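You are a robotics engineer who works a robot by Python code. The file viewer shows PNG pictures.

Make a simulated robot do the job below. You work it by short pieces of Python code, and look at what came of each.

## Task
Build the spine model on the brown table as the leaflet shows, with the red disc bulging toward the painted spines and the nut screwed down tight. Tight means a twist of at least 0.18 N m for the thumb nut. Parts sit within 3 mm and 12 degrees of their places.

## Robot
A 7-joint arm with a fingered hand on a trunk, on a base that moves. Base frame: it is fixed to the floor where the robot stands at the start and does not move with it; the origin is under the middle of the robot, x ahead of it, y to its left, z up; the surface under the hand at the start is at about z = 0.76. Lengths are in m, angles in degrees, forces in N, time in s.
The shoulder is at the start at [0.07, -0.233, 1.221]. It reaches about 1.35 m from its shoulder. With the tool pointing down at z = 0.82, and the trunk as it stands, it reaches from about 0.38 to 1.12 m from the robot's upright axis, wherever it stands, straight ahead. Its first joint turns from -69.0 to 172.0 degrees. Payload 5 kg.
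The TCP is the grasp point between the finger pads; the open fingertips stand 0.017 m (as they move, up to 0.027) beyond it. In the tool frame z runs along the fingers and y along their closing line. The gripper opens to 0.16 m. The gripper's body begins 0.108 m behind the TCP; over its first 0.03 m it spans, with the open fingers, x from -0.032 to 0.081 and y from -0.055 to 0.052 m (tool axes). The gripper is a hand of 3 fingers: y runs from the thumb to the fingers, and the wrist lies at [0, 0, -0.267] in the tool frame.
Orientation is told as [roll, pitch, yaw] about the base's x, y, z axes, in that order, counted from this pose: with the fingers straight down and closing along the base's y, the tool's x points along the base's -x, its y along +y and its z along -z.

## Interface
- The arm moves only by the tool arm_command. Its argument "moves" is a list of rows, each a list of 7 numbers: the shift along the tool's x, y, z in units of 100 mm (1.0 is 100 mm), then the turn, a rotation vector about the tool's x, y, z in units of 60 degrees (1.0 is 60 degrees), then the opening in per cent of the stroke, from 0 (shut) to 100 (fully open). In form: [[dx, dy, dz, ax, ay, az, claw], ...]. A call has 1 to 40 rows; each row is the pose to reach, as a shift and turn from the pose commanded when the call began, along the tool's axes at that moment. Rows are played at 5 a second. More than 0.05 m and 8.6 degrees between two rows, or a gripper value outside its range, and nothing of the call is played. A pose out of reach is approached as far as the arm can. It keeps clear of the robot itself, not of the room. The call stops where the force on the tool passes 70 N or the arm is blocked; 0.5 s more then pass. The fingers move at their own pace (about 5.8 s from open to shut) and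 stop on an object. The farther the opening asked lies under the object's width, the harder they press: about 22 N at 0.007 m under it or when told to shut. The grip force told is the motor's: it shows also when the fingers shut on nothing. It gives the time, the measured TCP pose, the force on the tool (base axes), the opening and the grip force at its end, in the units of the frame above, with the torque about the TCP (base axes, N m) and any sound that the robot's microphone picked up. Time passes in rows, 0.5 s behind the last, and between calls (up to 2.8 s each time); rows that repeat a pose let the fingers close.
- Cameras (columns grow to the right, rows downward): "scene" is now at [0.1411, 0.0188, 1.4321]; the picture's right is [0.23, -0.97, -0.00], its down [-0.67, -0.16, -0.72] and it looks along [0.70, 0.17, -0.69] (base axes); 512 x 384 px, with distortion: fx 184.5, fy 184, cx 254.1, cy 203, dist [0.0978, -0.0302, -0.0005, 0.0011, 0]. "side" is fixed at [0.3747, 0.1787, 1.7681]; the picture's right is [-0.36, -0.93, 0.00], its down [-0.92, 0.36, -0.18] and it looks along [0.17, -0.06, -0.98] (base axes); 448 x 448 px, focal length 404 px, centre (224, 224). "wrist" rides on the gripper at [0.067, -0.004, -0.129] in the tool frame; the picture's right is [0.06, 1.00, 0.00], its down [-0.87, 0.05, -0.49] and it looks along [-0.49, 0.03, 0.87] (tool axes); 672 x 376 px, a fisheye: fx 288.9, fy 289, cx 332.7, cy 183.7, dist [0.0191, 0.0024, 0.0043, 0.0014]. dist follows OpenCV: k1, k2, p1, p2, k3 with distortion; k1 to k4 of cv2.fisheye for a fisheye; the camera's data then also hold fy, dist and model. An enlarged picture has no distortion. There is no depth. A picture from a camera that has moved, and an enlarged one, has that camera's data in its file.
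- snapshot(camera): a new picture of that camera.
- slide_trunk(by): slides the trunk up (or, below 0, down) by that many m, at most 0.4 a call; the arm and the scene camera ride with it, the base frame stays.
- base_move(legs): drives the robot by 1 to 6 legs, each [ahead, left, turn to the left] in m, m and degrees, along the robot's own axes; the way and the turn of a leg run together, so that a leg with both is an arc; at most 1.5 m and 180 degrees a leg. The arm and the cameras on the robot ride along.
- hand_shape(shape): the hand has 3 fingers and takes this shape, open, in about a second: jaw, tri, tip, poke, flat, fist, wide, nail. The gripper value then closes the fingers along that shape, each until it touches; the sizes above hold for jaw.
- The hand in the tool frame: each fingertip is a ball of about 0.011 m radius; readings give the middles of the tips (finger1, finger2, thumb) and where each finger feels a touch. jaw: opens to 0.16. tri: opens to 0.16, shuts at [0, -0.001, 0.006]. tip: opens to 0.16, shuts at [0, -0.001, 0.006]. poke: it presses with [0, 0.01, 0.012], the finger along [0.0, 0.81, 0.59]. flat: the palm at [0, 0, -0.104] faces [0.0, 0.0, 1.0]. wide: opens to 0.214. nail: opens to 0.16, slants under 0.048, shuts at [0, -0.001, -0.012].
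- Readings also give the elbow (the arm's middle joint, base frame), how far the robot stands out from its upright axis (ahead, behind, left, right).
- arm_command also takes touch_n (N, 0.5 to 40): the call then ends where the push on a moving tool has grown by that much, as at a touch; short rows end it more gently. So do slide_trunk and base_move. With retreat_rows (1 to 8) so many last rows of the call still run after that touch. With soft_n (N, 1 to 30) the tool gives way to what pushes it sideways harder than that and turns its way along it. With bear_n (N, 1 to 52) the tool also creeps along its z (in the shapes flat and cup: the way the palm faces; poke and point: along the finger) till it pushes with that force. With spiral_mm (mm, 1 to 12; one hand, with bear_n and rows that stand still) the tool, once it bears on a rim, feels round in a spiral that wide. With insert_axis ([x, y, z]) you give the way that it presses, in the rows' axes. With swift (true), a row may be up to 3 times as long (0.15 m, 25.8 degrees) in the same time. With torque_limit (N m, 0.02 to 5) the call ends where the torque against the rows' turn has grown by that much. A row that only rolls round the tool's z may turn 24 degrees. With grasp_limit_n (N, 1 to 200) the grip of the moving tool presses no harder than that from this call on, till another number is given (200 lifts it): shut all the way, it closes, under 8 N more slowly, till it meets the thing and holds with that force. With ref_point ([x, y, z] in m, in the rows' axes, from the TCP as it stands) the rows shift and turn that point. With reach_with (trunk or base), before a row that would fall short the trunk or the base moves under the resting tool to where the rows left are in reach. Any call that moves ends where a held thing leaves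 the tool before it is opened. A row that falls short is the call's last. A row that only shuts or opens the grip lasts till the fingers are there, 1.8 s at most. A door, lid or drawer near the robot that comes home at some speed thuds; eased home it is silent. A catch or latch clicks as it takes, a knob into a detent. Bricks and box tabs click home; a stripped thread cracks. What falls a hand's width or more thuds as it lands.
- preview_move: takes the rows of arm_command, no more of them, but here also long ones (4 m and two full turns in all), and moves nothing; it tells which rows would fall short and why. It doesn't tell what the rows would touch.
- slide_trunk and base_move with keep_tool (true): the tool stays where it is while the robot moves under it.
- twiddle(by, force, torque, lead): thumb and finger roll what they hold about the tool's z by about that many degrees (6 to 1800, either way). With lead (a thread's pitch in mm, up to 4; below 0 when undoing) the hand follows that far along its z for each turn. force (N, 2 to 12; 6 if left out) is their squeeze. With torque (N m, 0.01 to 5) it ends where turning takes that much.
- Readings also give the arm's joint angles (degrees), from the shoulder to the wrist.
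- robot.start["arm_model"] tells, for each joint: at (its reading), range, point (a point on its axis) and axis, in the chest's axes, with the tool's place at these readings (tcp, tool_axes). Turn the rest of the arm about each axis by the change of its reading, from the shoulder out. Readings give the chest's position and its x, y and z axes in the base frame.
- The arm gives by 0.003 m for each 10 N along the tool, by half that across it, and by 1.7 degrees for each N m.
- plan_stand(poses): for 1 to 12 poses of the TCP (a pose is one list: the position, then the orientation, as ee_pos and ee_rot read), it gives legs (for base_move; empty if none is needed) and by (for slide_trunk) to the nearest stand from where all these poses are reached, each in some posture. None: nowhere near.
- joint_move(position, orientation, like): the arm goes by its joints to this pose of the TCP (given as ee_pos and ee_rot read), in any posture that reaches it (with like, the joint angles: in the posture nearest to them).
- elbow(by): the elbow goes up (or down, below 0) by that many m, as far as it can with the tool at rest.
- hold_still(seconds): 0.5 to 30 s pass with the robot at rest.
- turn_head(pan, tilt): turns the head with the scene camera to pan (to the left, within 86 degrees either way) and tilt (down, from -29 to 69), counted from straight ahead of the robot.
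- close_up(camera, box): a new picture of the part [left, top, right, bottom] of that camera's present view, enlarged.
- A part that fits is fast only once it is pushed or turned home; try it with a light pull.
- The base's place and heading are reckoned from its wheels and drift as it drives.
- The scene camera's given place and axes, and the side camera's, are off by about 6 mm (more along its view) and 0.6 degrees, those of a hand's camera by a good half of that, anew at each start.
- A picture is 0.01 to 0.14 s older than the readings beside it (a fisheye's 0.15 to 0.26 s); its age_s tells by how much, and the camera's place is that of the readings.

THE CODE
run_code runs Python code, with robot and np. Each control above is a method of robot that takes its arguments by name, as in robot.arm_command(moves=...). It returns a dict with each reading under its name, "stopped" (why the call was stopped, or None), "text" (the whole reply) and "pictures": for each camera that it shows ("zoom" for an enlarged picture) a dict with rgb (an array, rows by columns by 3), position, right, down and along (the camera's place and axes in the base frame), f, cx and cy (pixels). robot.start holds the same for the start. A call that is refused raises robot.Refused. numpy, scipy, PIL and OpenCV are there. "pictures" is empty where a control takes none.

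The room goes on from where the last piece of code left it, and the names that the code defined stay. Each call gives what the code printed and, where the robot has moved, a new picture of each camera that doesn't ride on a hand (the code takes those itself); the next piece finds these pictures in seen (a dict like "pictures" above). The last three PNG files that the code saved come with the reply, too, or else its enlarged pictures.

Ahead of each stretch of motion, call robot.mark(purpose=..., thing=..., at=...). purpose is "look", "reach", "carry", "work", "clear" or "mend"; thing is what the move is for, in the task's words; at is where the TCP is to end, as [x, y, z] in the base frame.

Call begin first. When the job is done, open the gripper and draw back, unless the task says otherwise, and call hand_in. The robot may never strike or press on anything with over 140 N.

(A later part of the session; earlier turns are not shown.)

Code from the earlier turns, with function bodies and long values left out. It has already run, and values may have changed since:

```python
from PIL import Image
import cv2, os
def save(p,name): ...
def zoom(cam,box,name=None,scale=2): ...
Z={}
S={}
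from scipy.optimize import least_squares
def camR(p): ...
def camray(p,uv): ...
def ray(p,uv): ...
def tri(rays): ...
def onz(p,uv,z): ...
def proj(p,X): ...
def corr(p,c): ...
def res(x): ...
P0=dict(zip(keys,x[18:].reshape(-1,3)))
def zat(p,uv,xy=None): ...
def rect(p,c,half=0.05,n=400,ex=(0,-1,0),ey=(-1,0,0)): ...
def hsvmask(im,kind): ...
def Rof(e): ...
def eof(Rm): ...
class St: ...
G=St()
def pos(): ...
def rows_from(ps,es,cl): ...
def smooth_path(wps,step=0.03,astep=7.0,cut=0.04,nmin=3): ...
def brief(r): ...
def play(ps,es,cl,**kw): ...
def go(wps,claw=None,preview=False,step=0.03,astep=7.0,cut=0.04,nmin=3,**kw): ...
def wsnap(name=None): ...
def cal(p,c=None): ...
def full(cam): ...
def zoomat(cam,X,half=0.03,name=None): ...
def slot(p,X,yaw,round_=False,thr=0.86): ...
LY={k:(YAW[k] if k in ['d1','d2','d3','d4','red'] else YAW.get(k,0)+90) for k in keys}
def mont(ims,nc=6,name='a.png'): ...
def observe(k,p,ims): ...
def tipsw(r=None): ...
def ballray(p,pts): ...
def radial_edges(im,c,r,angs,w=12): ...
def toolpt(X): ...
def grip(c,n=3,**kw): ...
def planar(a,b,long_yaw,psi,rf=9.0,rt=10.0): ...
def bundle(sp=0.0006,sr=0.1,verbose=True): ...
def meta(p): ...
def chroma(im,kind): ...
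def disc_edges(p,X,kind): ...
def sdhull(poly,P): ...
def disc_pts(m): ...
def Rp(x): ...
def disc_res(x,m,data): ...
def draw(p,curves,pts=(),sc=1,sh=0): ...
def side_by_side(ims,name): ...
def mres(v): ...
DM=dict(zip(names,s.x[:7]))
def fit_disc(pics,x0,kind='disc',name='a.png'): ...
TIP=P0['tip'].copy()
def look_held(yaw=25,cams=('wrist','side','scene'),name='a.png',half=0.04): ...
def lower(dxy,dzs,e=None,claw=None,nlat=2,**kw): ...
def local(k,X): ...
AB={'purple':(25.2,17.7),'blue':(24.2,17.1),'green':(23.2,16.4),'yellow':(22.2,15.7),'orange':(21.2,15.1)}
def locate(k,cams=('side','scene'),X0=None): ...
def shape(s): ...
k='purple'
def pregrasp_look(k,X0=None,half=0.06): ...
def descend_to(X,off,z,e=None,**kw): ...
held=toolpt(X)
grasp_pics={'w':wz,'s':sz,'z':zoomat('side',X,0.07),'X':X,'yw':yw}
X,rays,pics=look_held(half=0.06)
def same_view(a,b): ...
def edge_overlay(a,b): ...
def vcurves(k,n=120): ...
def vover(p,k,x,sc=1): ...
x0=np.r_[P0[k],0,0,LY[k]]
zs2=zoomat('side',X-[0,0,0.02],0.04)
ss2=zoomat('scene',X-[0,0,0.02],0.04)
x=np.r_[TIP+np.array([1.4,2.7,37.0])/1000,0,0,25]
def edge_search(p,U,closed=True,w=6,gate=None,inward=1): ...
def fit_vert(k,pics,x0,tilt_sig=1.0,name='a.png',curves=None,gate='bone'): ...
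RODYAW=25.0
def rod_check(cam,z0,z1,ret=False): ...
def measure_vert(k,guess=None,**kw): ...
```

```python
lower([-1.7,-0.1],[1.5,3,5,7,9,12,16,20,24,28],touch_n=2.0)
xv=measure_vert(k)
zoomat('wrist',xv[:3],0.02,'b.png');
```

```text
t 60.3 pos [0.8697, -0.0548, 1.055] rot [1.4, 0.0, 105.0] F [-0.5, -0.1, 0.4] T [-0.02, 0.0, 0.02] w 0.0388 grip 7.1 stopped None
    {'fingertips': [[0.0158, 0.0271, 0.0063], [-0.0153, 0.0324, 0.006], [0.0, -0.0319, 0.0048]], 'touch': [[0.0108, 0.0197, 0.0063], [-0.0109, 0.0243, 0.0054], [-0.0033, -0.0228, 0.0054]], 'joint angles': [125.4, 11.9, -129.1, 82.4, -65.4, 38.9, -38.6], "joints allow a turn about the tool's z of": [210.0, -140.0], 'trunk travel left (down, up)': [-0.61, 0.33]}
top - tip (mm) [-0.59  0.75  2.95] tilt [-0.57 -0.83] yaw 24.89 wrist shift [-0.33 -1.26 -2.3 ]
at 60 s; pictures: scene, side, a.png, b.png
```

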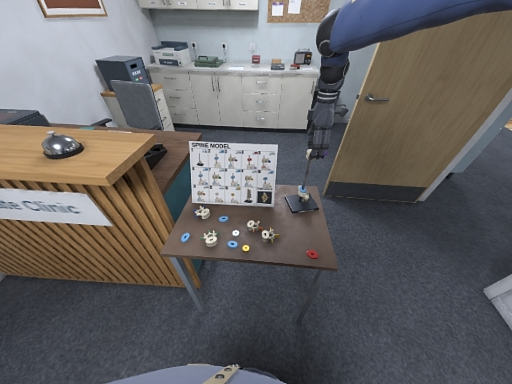

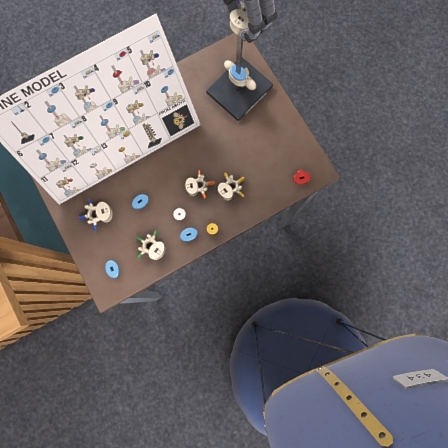

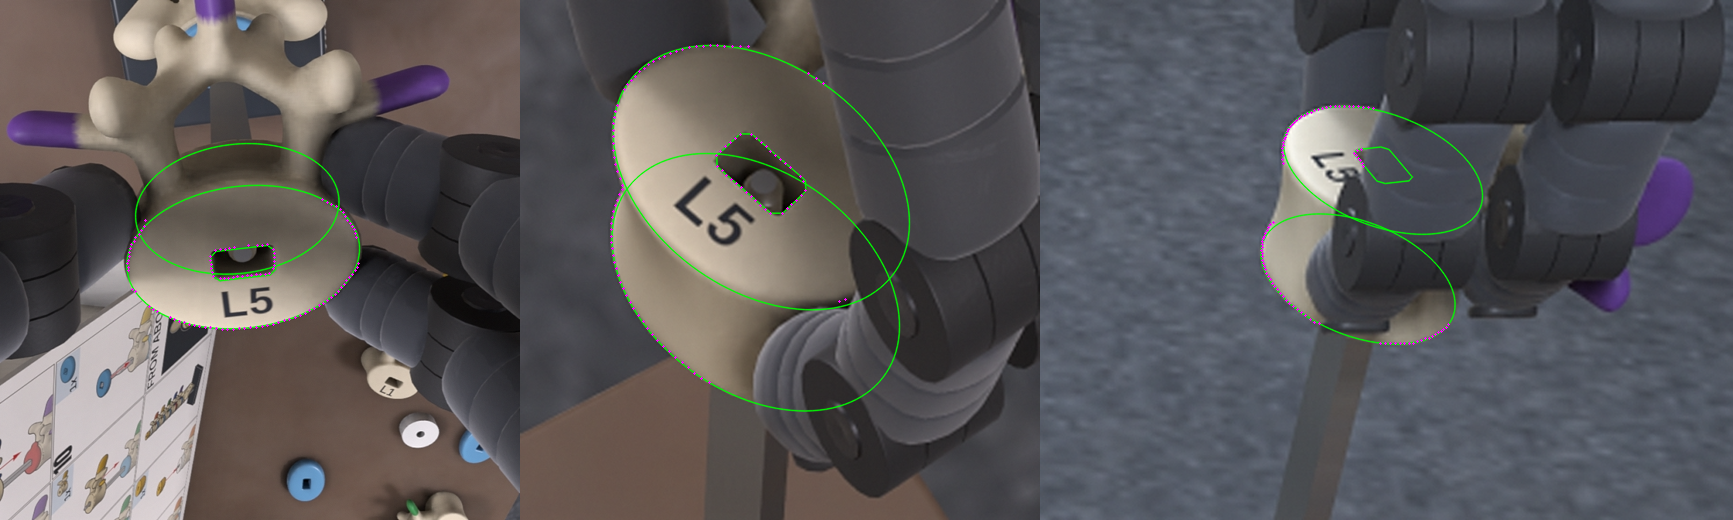

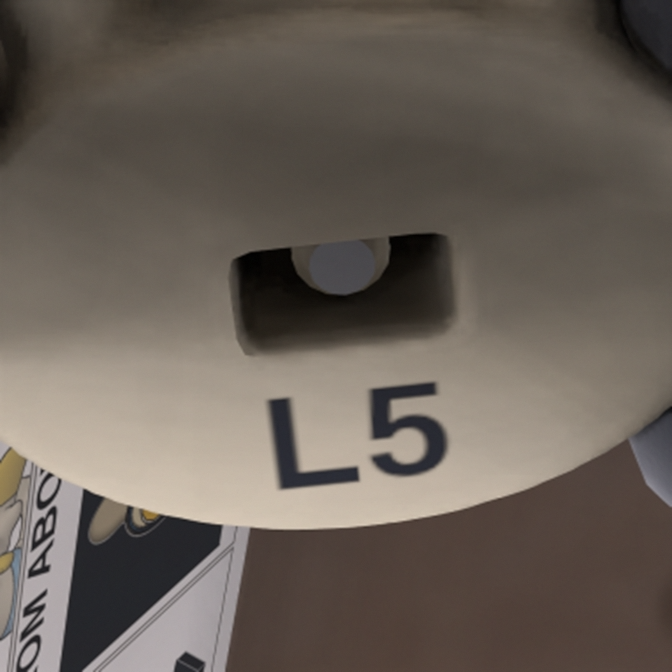

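```python
lower([0.3,-0.5],[3,6,9,12,16,20]+list(range(25,95,5))+[94,97],touch_n=4.0,soft_n=1)
print(G.last['text'][-250:])
xv=measure_vert(k); rod_check('side',0.88,0.92); rod_check('scene',0.875,0.91)
zoomat('scene',pos()+[0,0,0.0],0.14,'b.png');
```

```text
t 65.0 pos [0.872, -0.0556, 0.9581] rot [1.4, 0.0, 105.0] F [0.9, 0.3, -0.9] T [0.03, 0.0, 0.02] w 0.0388 grip 6.7 stopped None
    {'fingertips': [[0.0158, 0.0271, 0.0063], [-0.0153, 0.0324, 0.006], [0.0, -0.0319, 0.0048]], 'touch': [[0.012, 0.0208, 0.0061], [-0.0105, 0.0238, 0.0057], [-0.0029, -0.023, 0.0046]], 'joint angles': [118.9, 12.9, -128.9, 84.2, -62.1, 31.9, -36.0], "joints allow a turn about the tool's z of": [210.0, -140.0], 'trunk travel left (down, up)': [-0.61, 0.33]}
p): [-0.61, 0.33]
robot x, y, heading: [-0.0002, 0.0009, -0.1]
stands out: [0.956, 0.28, 0.28, 0.431]
chest position: [0.0086, -0.0034, 1.2198]
chest axes: [[1.0, 0.0, -0.0054], [0.0, 1.0, 0.0024], [0.0054, -0.0024, 1.0]]
head pan, tilt: [13.5, 43.4]
top - tip (mm) [ -0.16  -0.21 -93.57] tilt [-0.23 -0.89] yaw 25.0 wrist shift [ 0.06 -0.5  -1.63]
rod side [ 0.   -0.09] mean -0.05 along [0.42 0.91]
rod scene [0. 0.] mean 0.0 along [0.09 1.  ]
at 65 s; pictures: scene, side, a.png, b.png
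```

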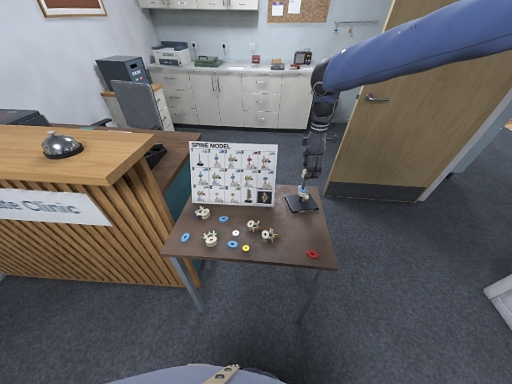

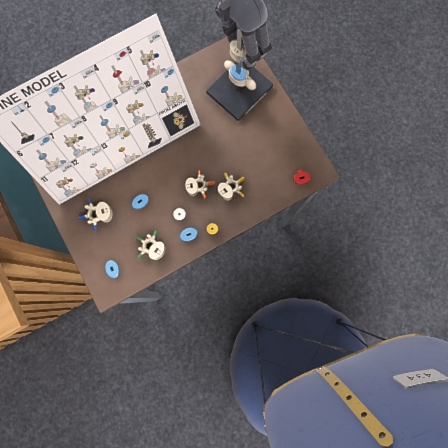

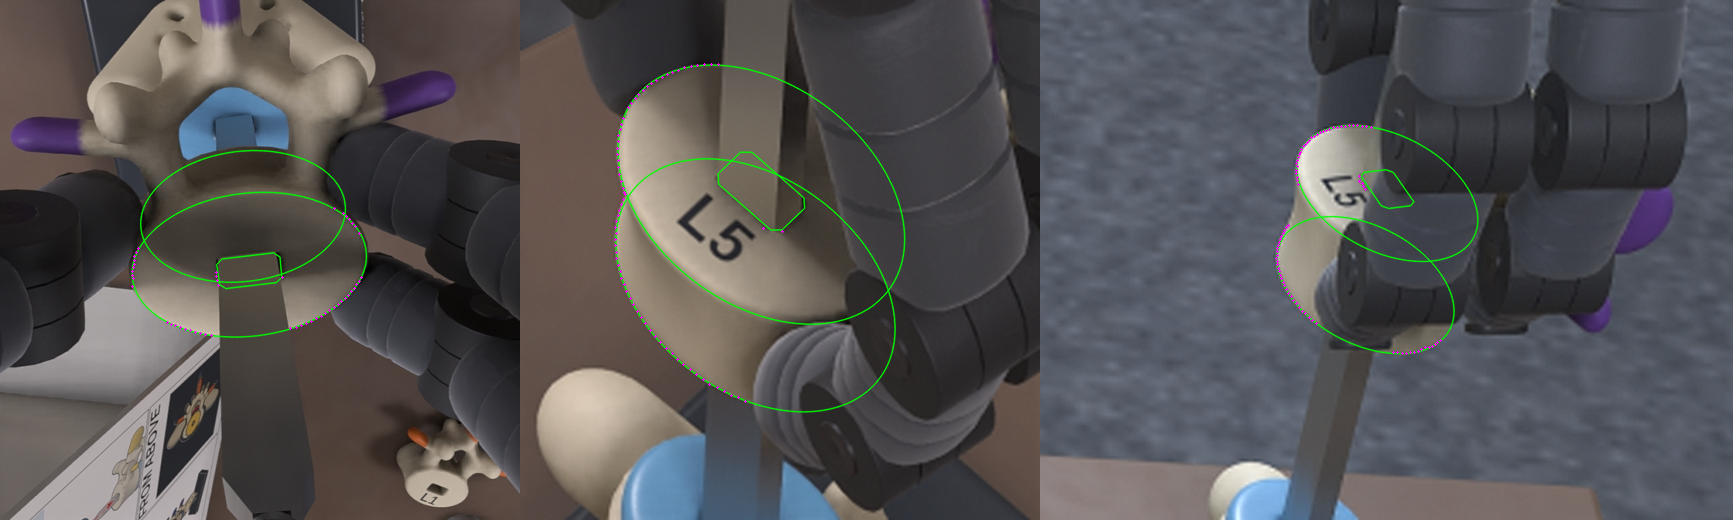

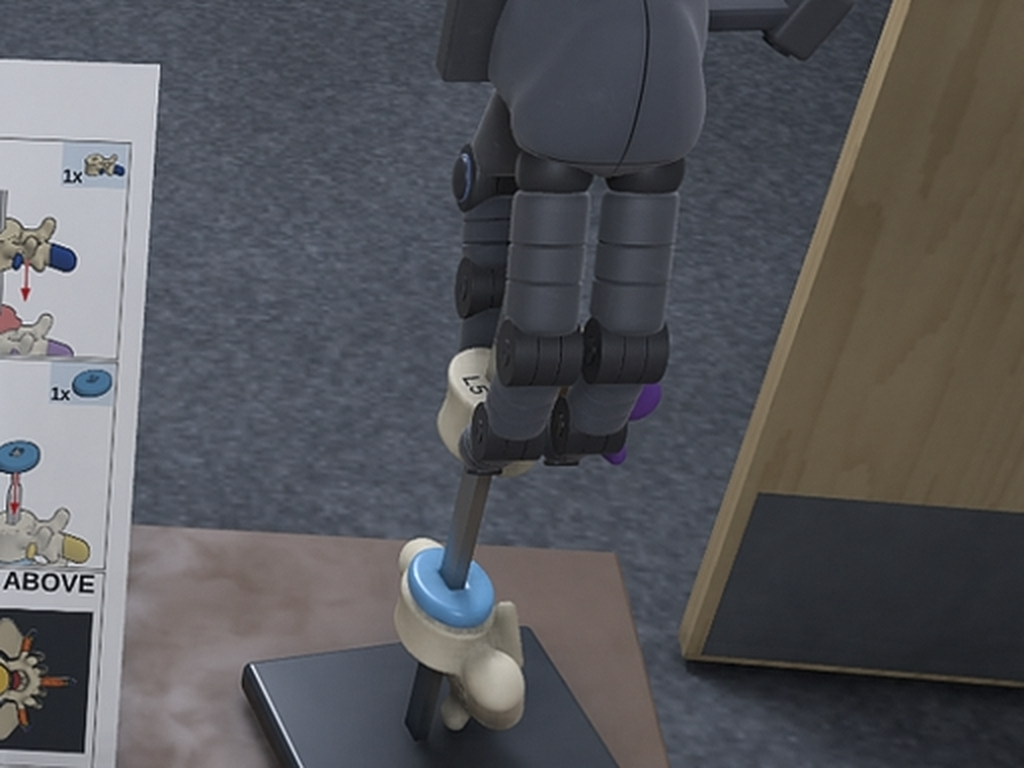

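```python
robot.mark(purpose='clear',thing='purple vertebra L5',at=[0.72,-0.135,0.94])
grip(38,2)
def stack_view(ztop,name='a.png'):
    a=zoomat('scene',np.r_[TIP[:2],ztop-0.02],0.06); b=zoomat('side',np.r_[TIP[:2],ztop-0.02],0.06); c=zoomat('wrist',np.r_[TIP[:2],ztop-0.02],0.07); ims=[]
    for p in (a,b,c):
        if p is None: continue
        q=np.array([[1,1,0],[1,-1,0],[-1,-1,0],[-1,1,0]])*[0.0066,0.0036,0]@Rp([0,0,0,0,0,25]).T+np.r_[TIP[:2],ztop]
        ims.append(draw(cal(p),[q] if p['cam']!='w' else [],(),500/p['rgb'].shape[0]))
    side_by_side(ims,name)
Z0=0.857; TD=0.0086; TV=0.0258
stack_view(Z0+TD+TV)
o,ims=locate('red')
```

```text
t 66.4 pos [0.8702, -0.0551, 0.9578] rot [1.4, 0.0, 105.0] F [0.1, 0.2, -0.4] T [0.0, 0.0, 0.0] w 0.0599 grip 0.0 stopped None
    {'mean force': [0.04, 0.25, -0.37], 'fingertips': [[0.0152, 0.0407, 0.0062], [-0.0149, 0.0408, 0.0059], [0.0001, -0.0428, 0.0046]], 'joint angles': [118.9, 12.9, -128.9, 84.2, -62.1, 31.8, -36.0], "joints allow a turn about the tool's z of": [210.0, -140.0], 'trunk travel left (down, up)': [-0.61, 0.33]}
red side (array([ 0.5829, -0.1165,  0.7692]), array([-0.1, -0. ]), np.float64(-99.8), array([13.6,  7.5]))
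red scene (array([ 0.5829, -0.1165,  0.7692]), array([-0.1, -0. ]), np.float64(-99.0), array([13.4,  7.9]))
at 66 s; pictures: scene, side, a.png
```

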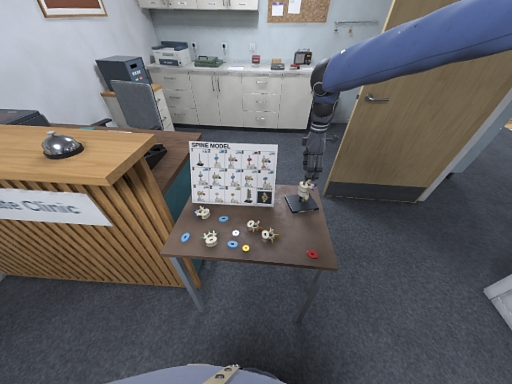

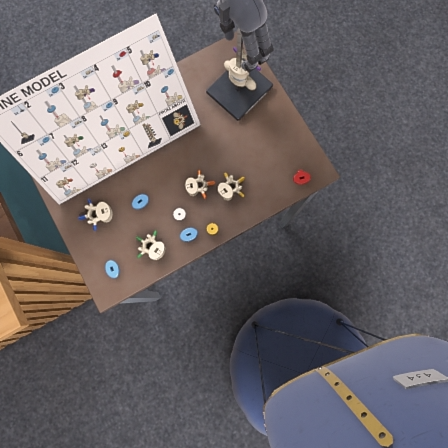

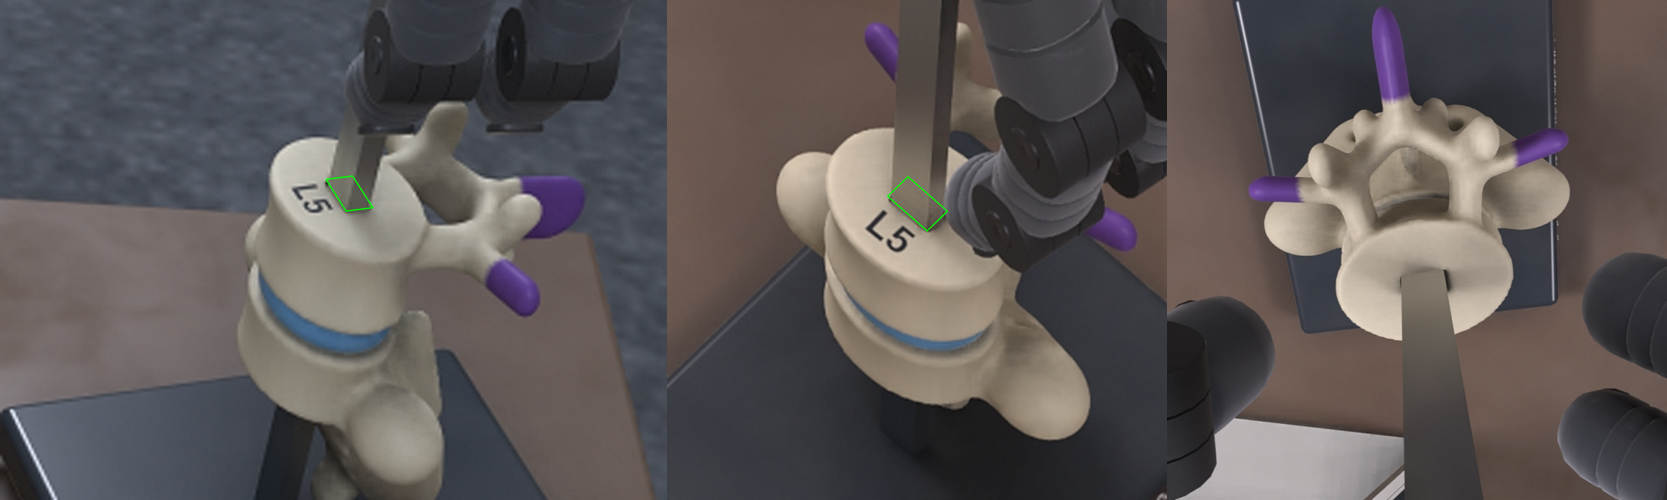

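```python
LEAF=np.array([[0.810,0.075,0.765],[0.743,0.495,0.765],[0.963,0.10,1.03]])
def obstacles(ztop):
    P=[np.c_[np.tile(TIP[:2],(30,1)),np.linspace(0.78,TIP[2],30)]]
    loc=np.array([[0,25],[0,-25],[-17,0],[31,44],[31,-44],[66,0],[38,20],[38,-20],[50,0]])/1000@Rp([0,0,0,0,0,-65])[:2,:2].T+TIP[:2]
    for z in np.arange(ztop,0.80,-0.01): P.append(np.c_[loc,z+np.array([0,0,0,-4,-4,-4,11,11,-4])/1000])
    u,v=np.meshgrid(np.linspace(0,1,30),np.linspace(0,1,20)); L=LEAF[0]+u.reshape(-1,1)*(LEAF[1]-LEAF[0])+v.reshape(-1,1)*(LEAF[2]-LEAF[0])
    return {'rod':P[0],'stack':np.vstack(P[1:]),'leaf':L}
def clearance(wps,w,ztop,out=0.07,**kw):
    ps,es=smooth_path(wps,**kw); h=w/2
    B=np.array([[[-.03,h,-.11],[.03,h+out,.02]],[[-.016,-h-out,-.11],[.016,-h,.02]],[[-.04,-.06,-.22],[.04,.06,-.104]],[[.03,-.02,-.18],[.09,.015,-.12]],[[-.06,-.06,-.33],[.06,.06,-.21]]])
    for n,O in obstacles(ztop).items():
        d=[]
        for p,e in zip(ps,es):
            q=(O-p)@Rof(e); d.append(min(np.linalg.norm(np.maximum(np.maximum(b[0]-q,q-b[1]),0),axis=1).min() for b in B))
        print(n,np.round(np.array(d)*1000).astype(int))
k='red'; psi=-9.8; e=[1.0,0,psi]
off,wd=planar(23,16.2,LY[k],psi,9.5,10.5); gp=P0[k]-Rof(e)@np.r_[off,0.0]; gp[2]=0.7597; print(off,wd,gp)
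p0=pos(); xt=G.Rc[:,0]
wps=[(p0+xt*0.075+[0,0,0.012],G.e),([0.76,-0.135,0.96],[1,0,80])]
clearance(wps,0.06,Z0+TD+TV); go(wps+[(gp,e)],preview=True)
```

```text
[-0.      0.0027] 0.03751279024080784 [ 0.5825 -0.1191  0.7597]
rod [ 9 12 26 41 42 45 54 64 70]
stack [36 39 44 53 48 47 50 55 58]
leaf [120 135 160 185 198 206 217 225 229]
22 every row is in reach
fingertips at the last pose, as now bent (base frame): [[0.576, -0.077, 0.755], [0.605, -0.082, 0.755], [0.576, -0.162, 0.755]]
at 66 s; pictures: scene, side
```

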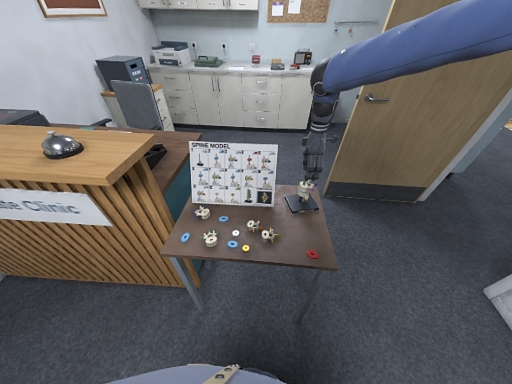

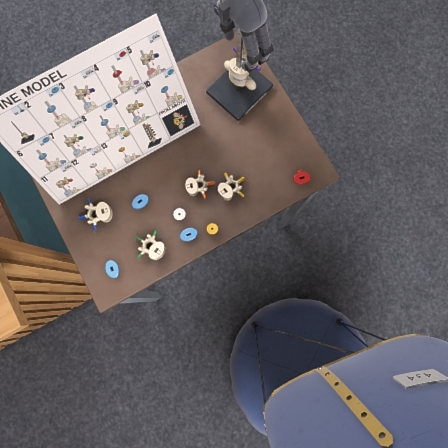

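```python
go(wps,45)
robot.mark(purpose='reach',thing='red disc',at=[float(v) for v in gp])
shape('nail')
go([(gp+[0,0,0.10],e),(gp+[0,0,0.028],e)],29,nmin=20,cut=0.06)
X,yw,wz,sz=pregrasp_look(k,half=0.05)
```

```text
t 68.6 pos [0.7615, -0.1336, 0.9606] rot [0.9, 0.2, 80.0] F [-0.7, -0.5, 0.4] T [0.02, 0.0, 0.01] w 0.0708 grip 0.0 stopped None
    {'fingertips': [[0.0153, 0.0463, 0.0057], [-0.0151, 0.0452, 0.0061], [0.0003, -0.0473, 0.005]], 'joint angles': [119.7, 28.0, -121.4, 104.1, -68.2, 21.9, -7.2], "joints allow a turn about the tool's z of": [180.0, -170.0], 'trunk travel left (down, up)': [-0.61, 0.33]}
t 69.5 pos [0.7617, -0.1337, 0.9605] rot [1.1, 0.2, 80.1] F [0.7, -1.1, -0.2] T [0.0, 0.01, 0.0] w 0.1591 grip 0.1 stopped None
    {'fingertips': [[0.0151, 0.0888, 0.0066], [-0.0149, 0.0887, 0.0062], [0.0008, -0.0896, 0.0064]], 'joint angles': [119.7, 27.9, -121.5, 104.0, -68.2, 22.0, -7.3], 'trunk travel left (down, up)': [-0.61, 0.33]}
t 74.1 pos [0.5826, -0.1205, 0.7893] rot [0.8, 0.1, -9.8] F [-0.8, 0.3, 0.3] T [0.02, -0.02, -0.02] w 0.0473 grip 0.1 stopped None
    {'fingertips': [[0.0151, 0.0344, -0.0109], [-0.0155, 0.0339, -0.0116], [0.0001, -0.0345, -0.0131]], 'joint angles': [104.0, 32.9, -118.2, 126.2, -66.0, -2.5, 99.6], "joints allow a turn about the tool's z of": [70.0, -270.0], 'trunk travel left (down, up)': [-0.61, 0.33]}
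wrist sees [ 0.5839 -0.1167  0.7692] [ 1.  -0.3  0. ] -103.5 [14.3  8.1] tool [-0.0007  0.0037  0.0202]
at 74 s; pictures: scene, side, a.png
```

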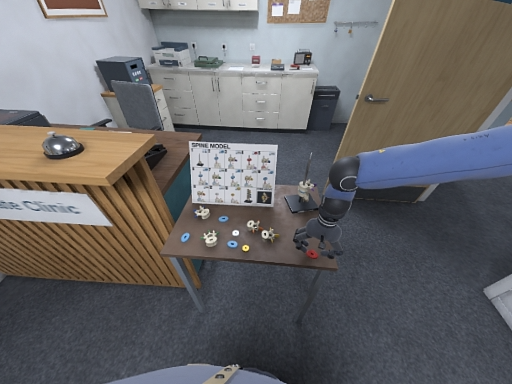

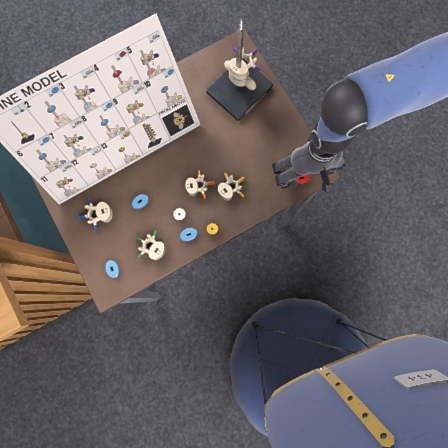

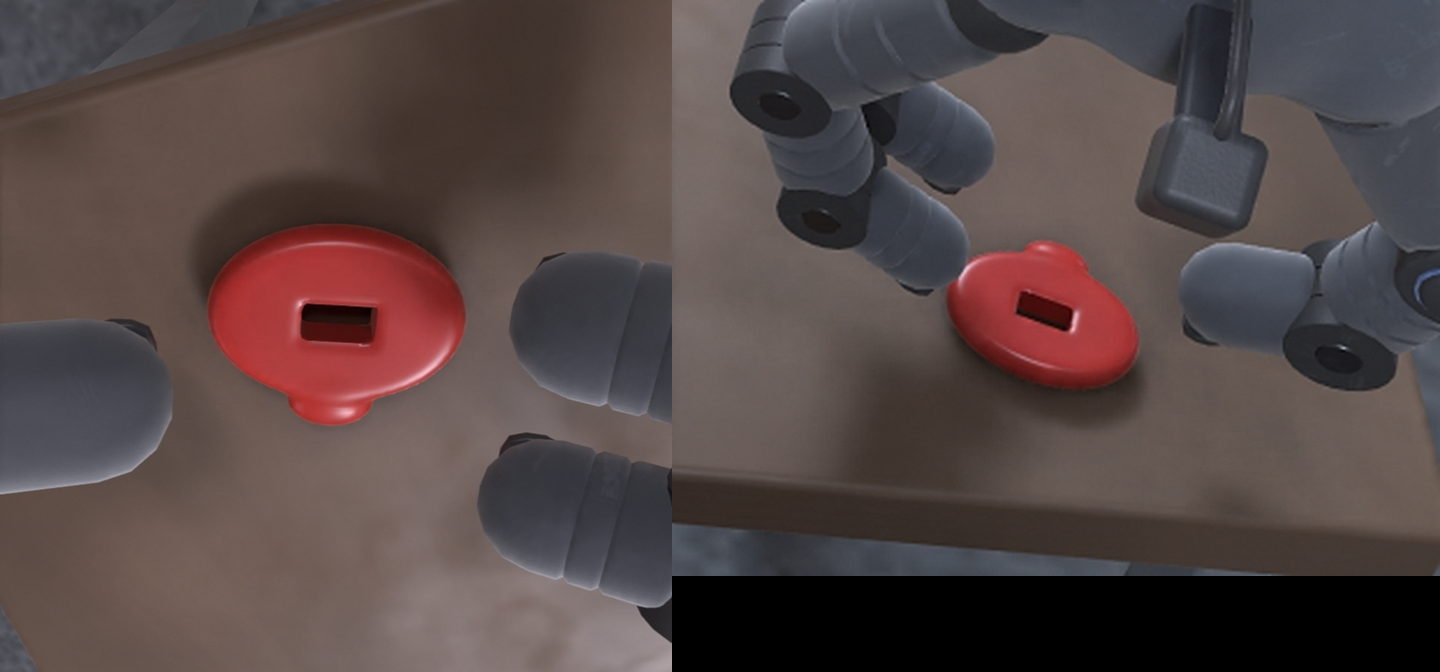

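```python
def to_table(X,off,e=None,claw=None):
    e=G.e if e is None else e
    gp=X-Rof(e)@np.r_[off,-0.01]; d=(gp-pos())*1000; D=(pos()[2]-0.766)*1000
    dz=list(np.linspace(0,D,int(np.ceil(D/5))+1)[1:])+[D+2*i for i in range(1,8)]
    return lower(d[:2],dz,e,claw=claw,touch_n=2.5)
r=to_table(X,off)
if pos()[2]<0.7635: grip(0,3,grasp_limit_n=5,bear_n=3)
X,yw,wz,sz=pregrasp_look(k,half=0.045)
```

```text
t 76.5 pos [0.5821, -0.1202, 0.7586] rot [0.9, 0.0, -9.7] F [-0.1, -0.8, 0.5] T [-0.04, 0.0, 0.05] w 0.0473 grip 0.1 stopped stopped in row 10: the force on the tool changed by as much as was asked; the commanded pose now lies on the row's line, as far along as the tool got
    {'fingertips': [[0.0154, 0.0336, -0.0124], [-0.0155, 0.0339, -0.0116], [0.0001, -0.0345, -0.0131]], 'touch': [None, None, [0.0002, -0.0356, -0.0008]], 'joint angles': [101.3, 32.6, -118.9, 125.0, -65.3, -5.1, 98.6], "joints allow a turn about the tool's z of": [70.0, -270.0], 'trunk travel left (down, up)': [-0.611, 0.329], 'stopped in row 10': "the force on the tool changed by as much as was asked; the commanded pose now lies on the row's line, as far along as the tool got"}
t 78.0 pos [0.5817, -0.12, 0.7592] rot [0.9, 0.0, -9.7] F [0.1, -0.6, 2.1] T [-0.04, 0.01, 0.02] w 0.0342 grip 5.2 stopped None
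    {'mean force': [0.06, -0.05, 2.58], 'fingertips': [[0.0151, 0.0263, -0.0118], [-0.0153, 0.0278, -0.0114], [-0.0001, -0.03, -0.0129]], 'touch': [[0.0088, 0.0196, -0.01], [-0.0105, 0.0203, -0.0069], [-0.0014, -0.0214, -0.0096]], 'joint angles': [101.2, 32.6, -118.9, 125.0, -65.3, -5.2, 98.7], "joints allow a turn about the tool's z of": [70.0, -270.0], 'trunk travel left (down, up)': [-0.611, 0.329]}
wrist sees [ 0.5842 -0.1147  0.7692] [1.2 1.7 0. ] -104.2 [14.6  9. ] tool [-0.0016  0.0058 -0.0099]
at 78 s; pictures: scene, side, a.png
```

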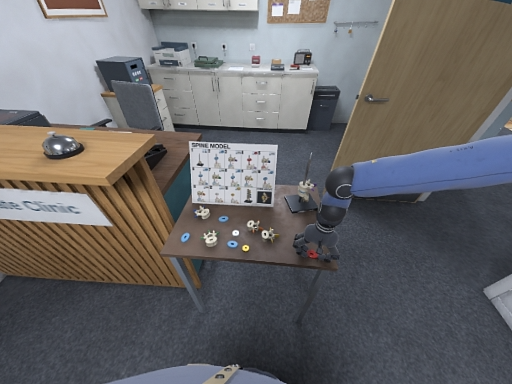

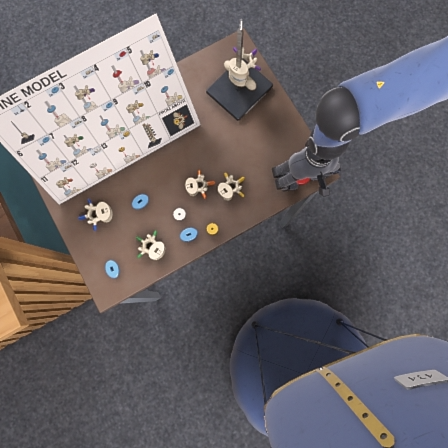

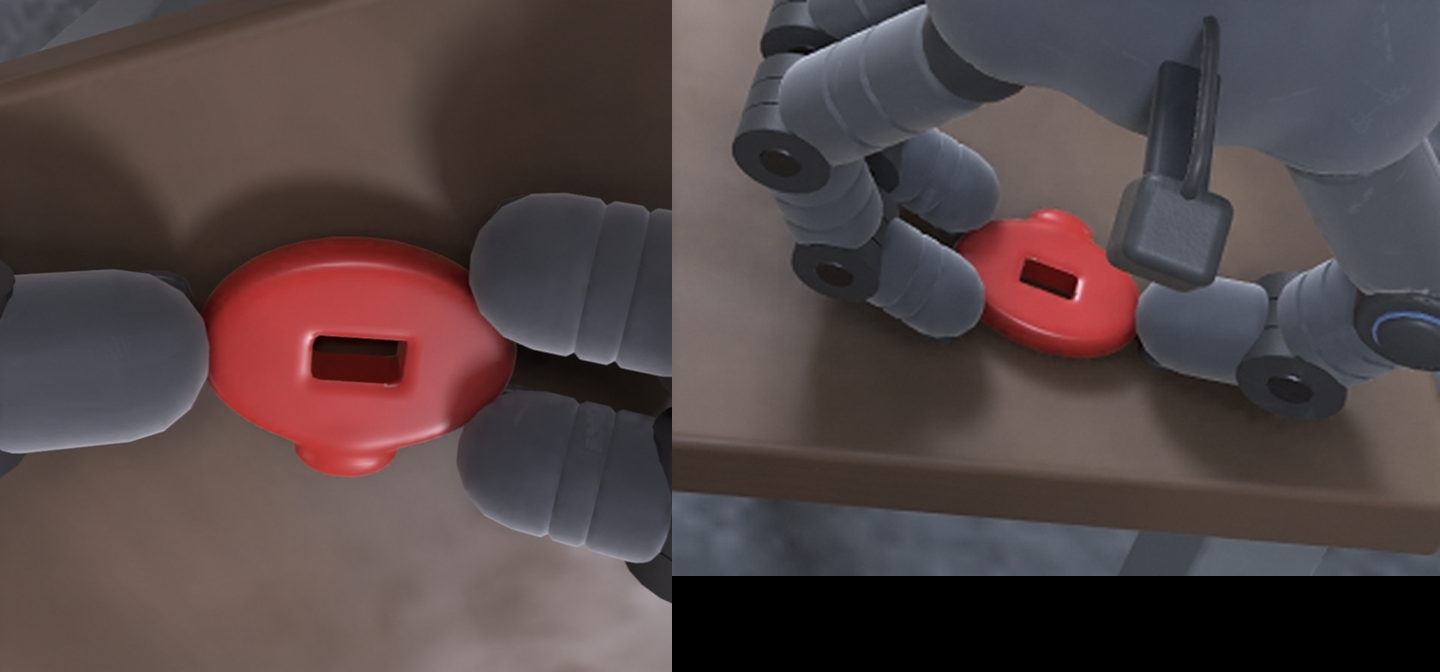

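```python
xg=fit_disc([wz,sz],np.r_[X,0,0,80],'red','b.png')
robot.mark(purpose='carry',thing='red disc',at=[0.862,-0.05,0.957])
p0=pos(); play([p0+[0,0,d] for d in (0.004,0.012,0.020,0.028)],[G.e]*4,0)
wz=zoomat('wrist',pos()+[0,0,0.005],0.04); sz=zoomat('scene',pos()+[0,0,0.005],0.045)
xd=fit_disc([wz,sz],np.r_[xg[:3]+pos()-p0,xg[3:6]],'red'); print(toolpt(xd[:3]))
```

```text
part [ 0.5837 -0.1155  0.769   0.0668 -2.0289 79.3707  1.3729  2.3831] med res 1.04
t 79.1 pos [0.5827, -0.1196, 0.7847] rot [0.8, -0.1, -9.7] F [-0.2, 0.1, 0.7] T [-0.01, 0.0, 0.05] w 0.0337 grip 5.4 stopped None
    {'fingertips': [[0.0151, 0.0263, -0.0118], [-0.0148, 0.0277, -0.0112], [-0.0001, -0.03, -0.0129]], 'touch': [[0.0084, 0.0207, -0.0092], [-0.0101, 0.0211, -0.007], [-0.001, -0.0206, -0.0109]], 'joint angles': [103.1, 33.1, -117.4, 126.1, -66.7, -2.9, 99.5], "joints allow a turn about the tool's z of": [70.0, -270.0], 'trunk travel left (down, up)': [-0.611, 0.329]}
part [ 0.5835 -0.1156  0.795   1.3914 -0.79   80.492   1.4288 -1.2921] med res 1.93
[-0.0001  0.0043 -0.0102]
at 79 s; pictures: scene, side, b.png, a.png
```

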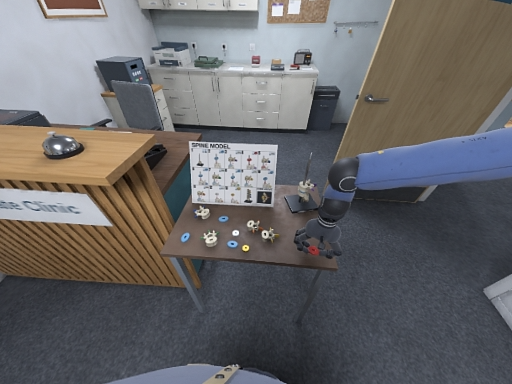

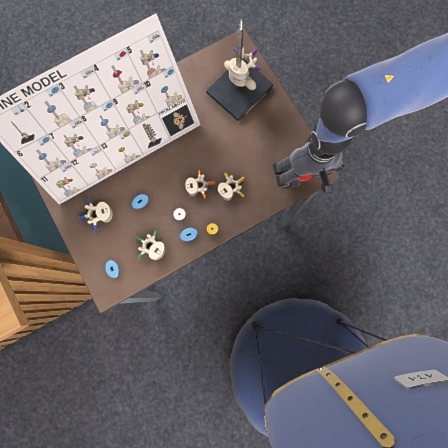

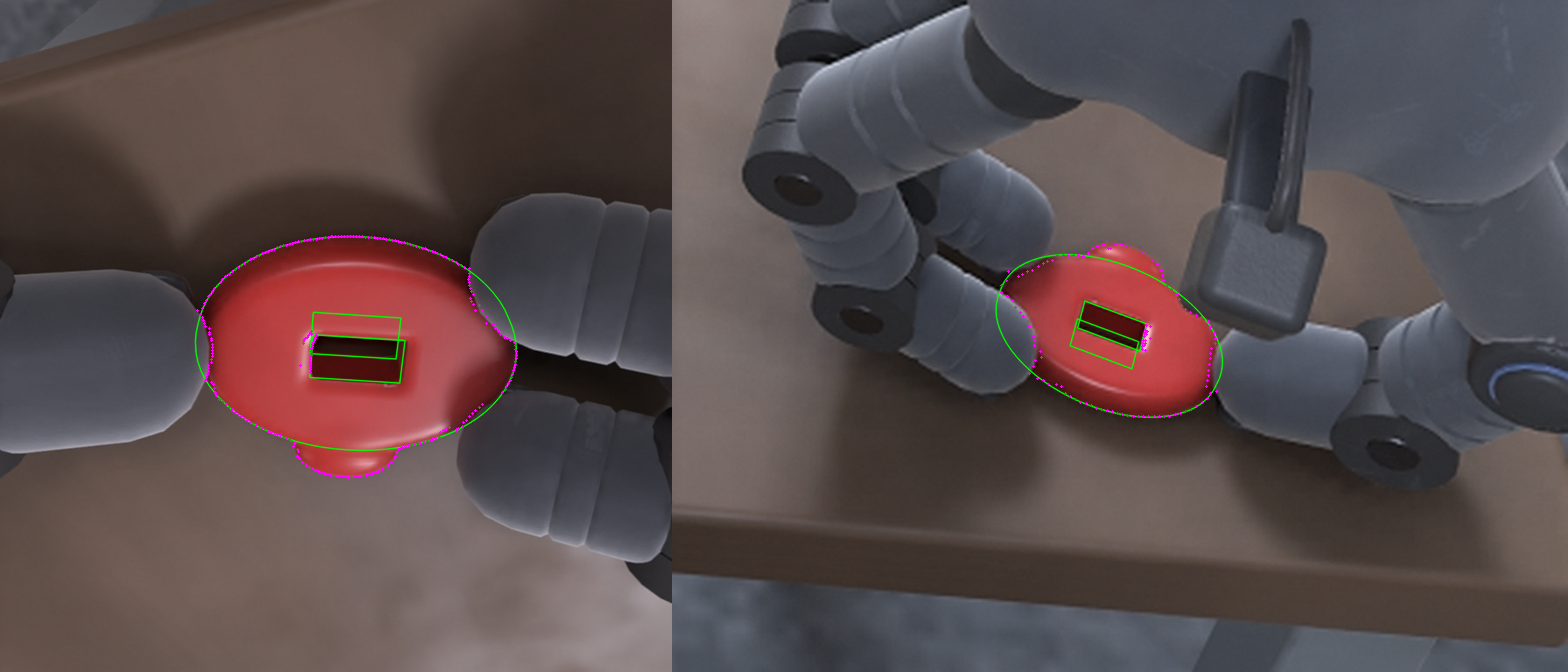

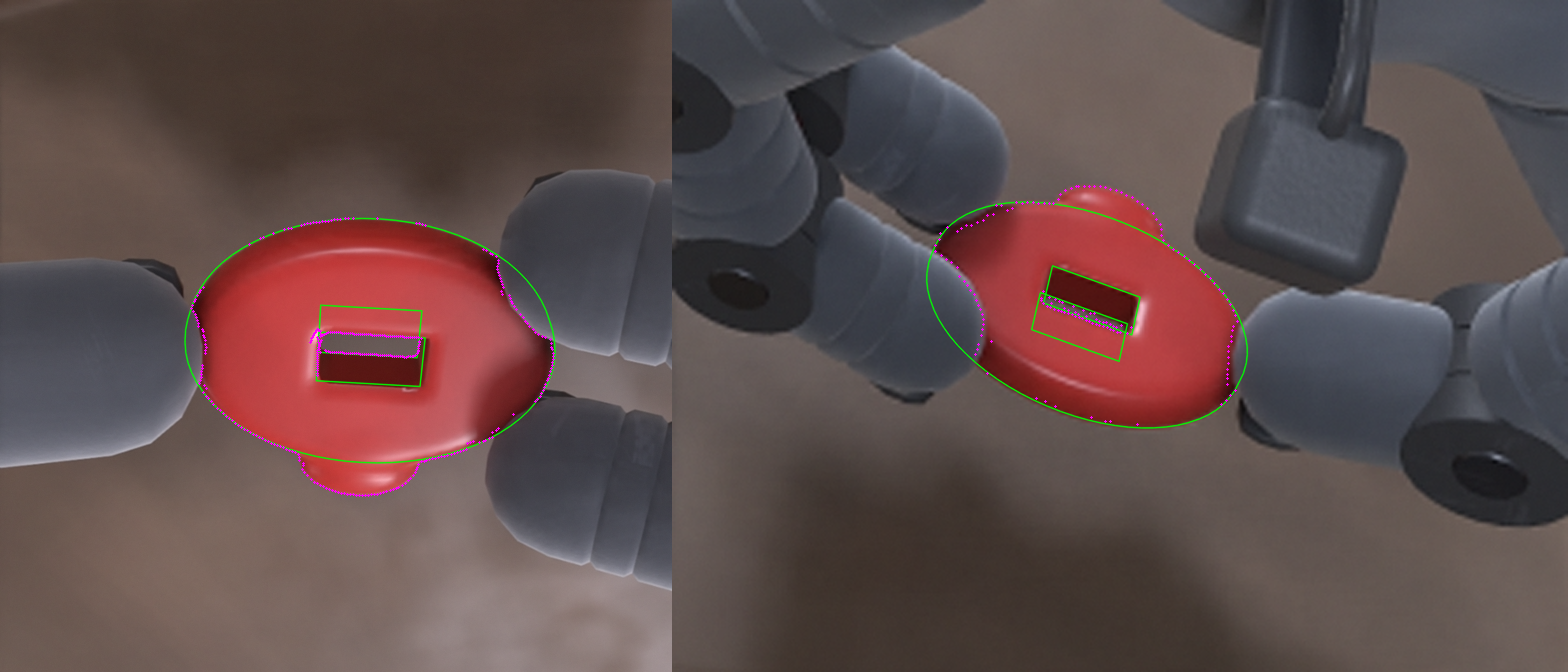

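```python
def measure_disc(kind,name='a.png',cams=('wrist','side','scene'),yaw=25):
    X0=pos()+Rof(G.last['ee_rot'])@held; data=[]
    for cam in cams:
        z=zoomat(cam,X0-[0,0,0.008],0.04)
        if z is None: continue
        try: data.append((cal(z),disc_edges(cal(z),X0,kind)))
        except Exception as ex: print(cam,'no disc seen')
    def xs(v,p): return np.r_[(v[:3]+(v[6:9] if p['cam']=='w' else 0))/1000,v[3:6]]
    f=lambda v:np.concatenate([disc_res(xs(v,d[0]),DM,[d])*(0.5 if d[0]['cam']=='w' else 1) for d in data]+[v[6:9]/1.2*2,v[3:5]*0.7])
    v=np.r_[X0*1000,0,0,yaw,0,0,0]
    for fs in (8,3,1): v=least_squares(f,v,loss='cauchy',f_scale=fs).x
    ims=[]
    for p,e_ in data:
        x=xs(v,p); ims.append(draw(p,[A@Rp(x).T+x[:3] for A in disc_pts(DM)],e_,500/p['rgb'].shape[0]))
    side_by_side(ims,name); x=np.r_[v[:3]/1000,v[3:6]]
    print('top - tip (mm)',np.round((x[:3]-TIP)*1000,2),'tilt',np.round(x[3:5],2),'yaw',round(x[5],2),'wrist shift',np.round(v[6:9],2)); return x
held=toolpt(xd[:3]); e2=[1.0,0,-64.8]
hover=TIP+[0,0,TD+0.012]-Rof(e2)@held; p0=pos()
wps=[(p0+[0.01,0,0.06],G.e),([0.74,-0.08,hover[2]+0.02],[1,0,-55]),(hover+[0,0,0.025],e2),(hover,e2)]
clearance(wps,0.034,Z0+TD+TV)
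go(wps,0)
xd=measure_disc('red'); rod_check('side',0.95,1.01); rod_check('scene',0.95,1.01)
```

```text
rod [215 212 204 192 180 170 150 131 111  93  75  57  35  15  14  14  13  13  13]
stack [208 207 204 189 169 148 131 121 117 122 134 151 163 168 167 167 165 152 143]
leaf [214 213 212 208 205 202 200 198 198 198 198 196 186 168 146 125 106  96  93]
t 83.2 pos [0.8619, -0.0494, 1.0652] rot [0.8, 0.0, -64.5] F [0.4, -0.8, 0.3] T [0.04, 0.04, 0.01] w 0.0337 grip 4.9 stopped None
    {'fingertips': [[0.0151, 0.0263, -0.0118], [-0.0148, 0.0277, -0.0112], [-0.0001, -0.03, -0.0129]], 'touch': [[0.0079, 0.0202, -0.0088], [-0.01, 0.0206, -0.0066], [-0.0009, -0.0211, -0.0099]], 'joint angles': [122.8, 15.5, -120.6, 84.2, -71.8, 32.4, 130.2], "joints allow a turn about the tool's z of": [40.0, -310.0], 'trunk travel left (down, up)': [-0.611, 0.329]}
top - tip (mm) [-3.64  1.4  20.96] tilt [-2.13  0.1 ] yaw 23.63 wrist shift [ 1.37 -1.37 -1.1 ]
rod side [0.04 0.  ] mean 0.02 along [0.42 0.91]
rod scene [ 0.   -0.07] mean -0.03 along [0.09 1.  ]
at 83 s; pictures: scene, side, a.png
```

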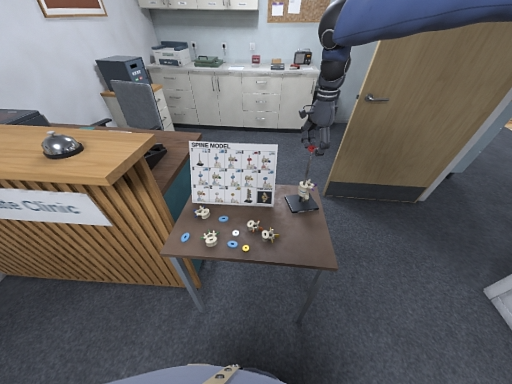

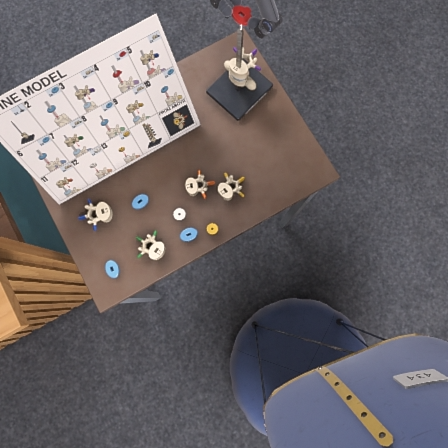

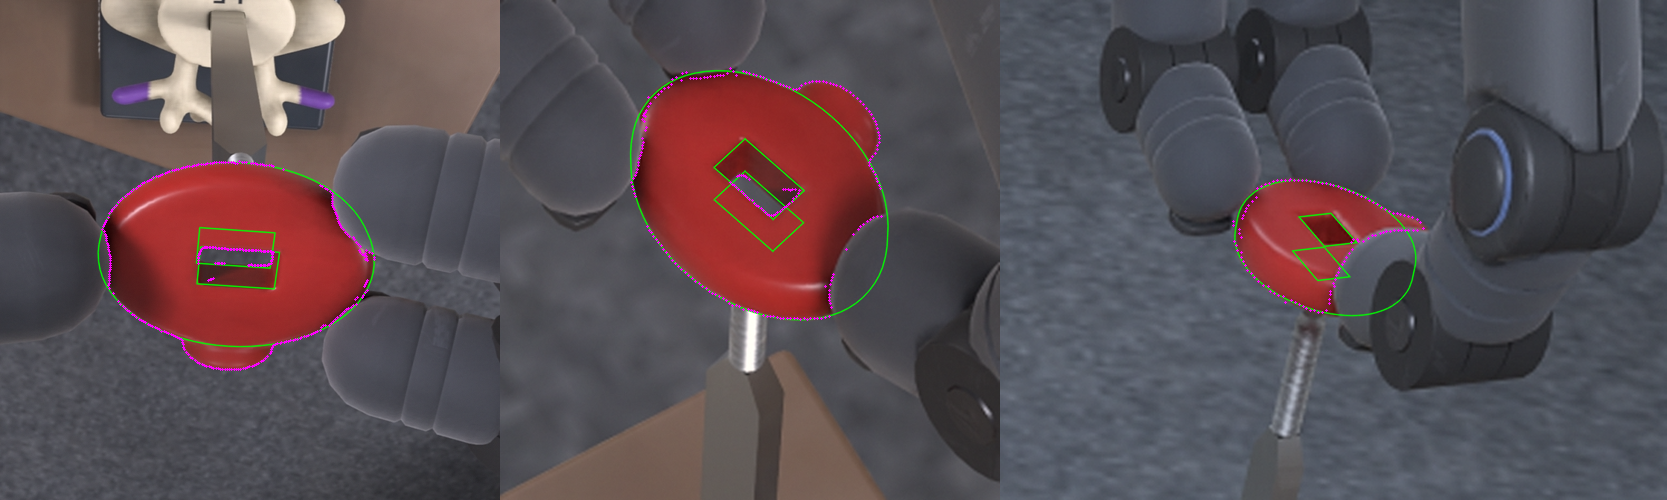

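```python
lower([3.3,-1.25],[2,4,6,8],G.e+[0,0,0.8])
xd=measure_disc('red')
```

```text
t 84.3 pos [0.8662, -0.0501, 1.0564] rot [0.9, 0.1, -64.0] F [-0.3, -1.0, 0.2] T [-0.02, 0.01, -0.01] w 0.0337 grip 5.1 stopped None
    {'fingertips': [[0.0152, 0.0248, -0.0118], [-0.0148, 0.0277, -0.0112], [-0.0001, -0.03, -0.0129]], 'touch': [[0.0085, 0.0203, -0.0083], [-0.0112, 0.0211, -0.008], [-0.0009, -0.0207, -0.0103]], 'joint angles': [122.1, 15.5, -120.8, 83.9, -71.4, 32.0, 129.5], "joints allow a turn about the tool's z of": [40.0, -310.0], 'trunk travel left (down, up)': [-0.611, 0.329]}
top - tip (mm) [ 0.22  0.38 12.61] tilt [-1.99  0.31] yaw 23.86 wrist shift [ 0.96 -0.47  0.07]
at 84 s; pictures: scene, side, a.png
```

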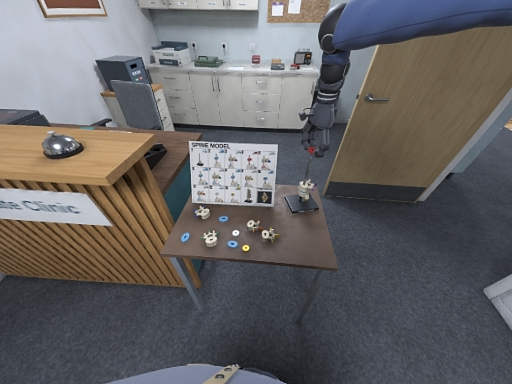

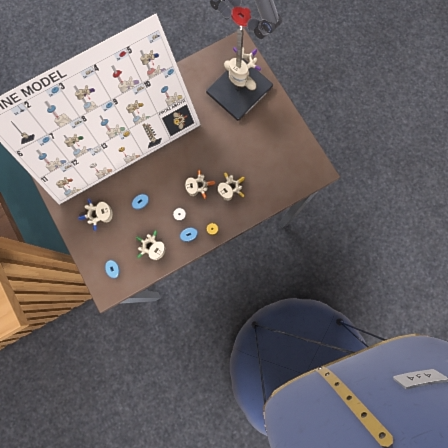

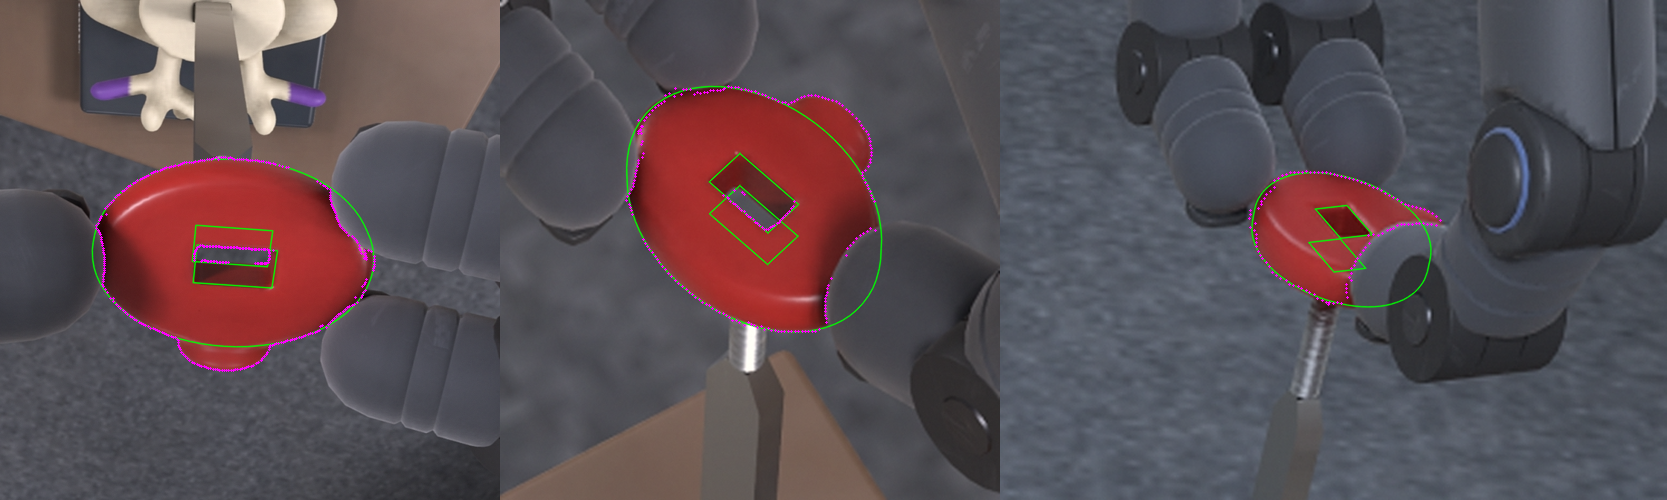

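```python
def slide_down(dxy,zend,slow=(12,30),touch=4.0,e=None):
    D=(pos()[2]-zend)*1000; dz=[]; s=0
    while s<D-0.01:
        st=3.5 if (slow[0]<=s<slow[1] or s<3 or D-s<9) else 5
        s=min(D,s+st); dz.append(s)
    return lower(dxy,dz,e,touch_n=touch,soft_n=1)
r=lower([-0.4,-0.3],[2,4,6,8,11,14,17],G.e+[0,0,0.5],touch_n=2.0)
xd=measure_disc('red'); zoomat('wrist',xd[:3],0.02,'b.png');
```

```text
t 86.2 pos [0.8652, -0.0496, 1.0411] rot [0.9, 0.1, -63.5] F [0.8, 0.2, 0.1] T [-0.01, -0.03, -0.02] w 0.034 grip 3.5 stopped None
    {'fingertips': [[0.0149, 0.0258, -0.0119], [-0.0148, 0.0277, -0.0112], [-0.0001, -0.03, -0.0129]], 'touch': [[0.0078, 0.0207, -0.0079], [-0.0089, 0.0205, -0.0069], [-0.0015, -0.0209, -0.0099]], 'joint angles': [121.0, 15.8, -120.7, 84.4, -70.8, 30.8, 129.6], "joints allow a turn about the tool's z of": [40.0, -310.0], 'trunk travel left (down, up)': [-0.611, 0.329]}
top - tip (mm) [-0.41  0.02 -3.57] tilt [-1.84  0.7 ] yaw 23.31 wrist shift [ 2.23 -1.31 -0.53]
at 86 s; pictures: scene, side, a.png, b.png
```

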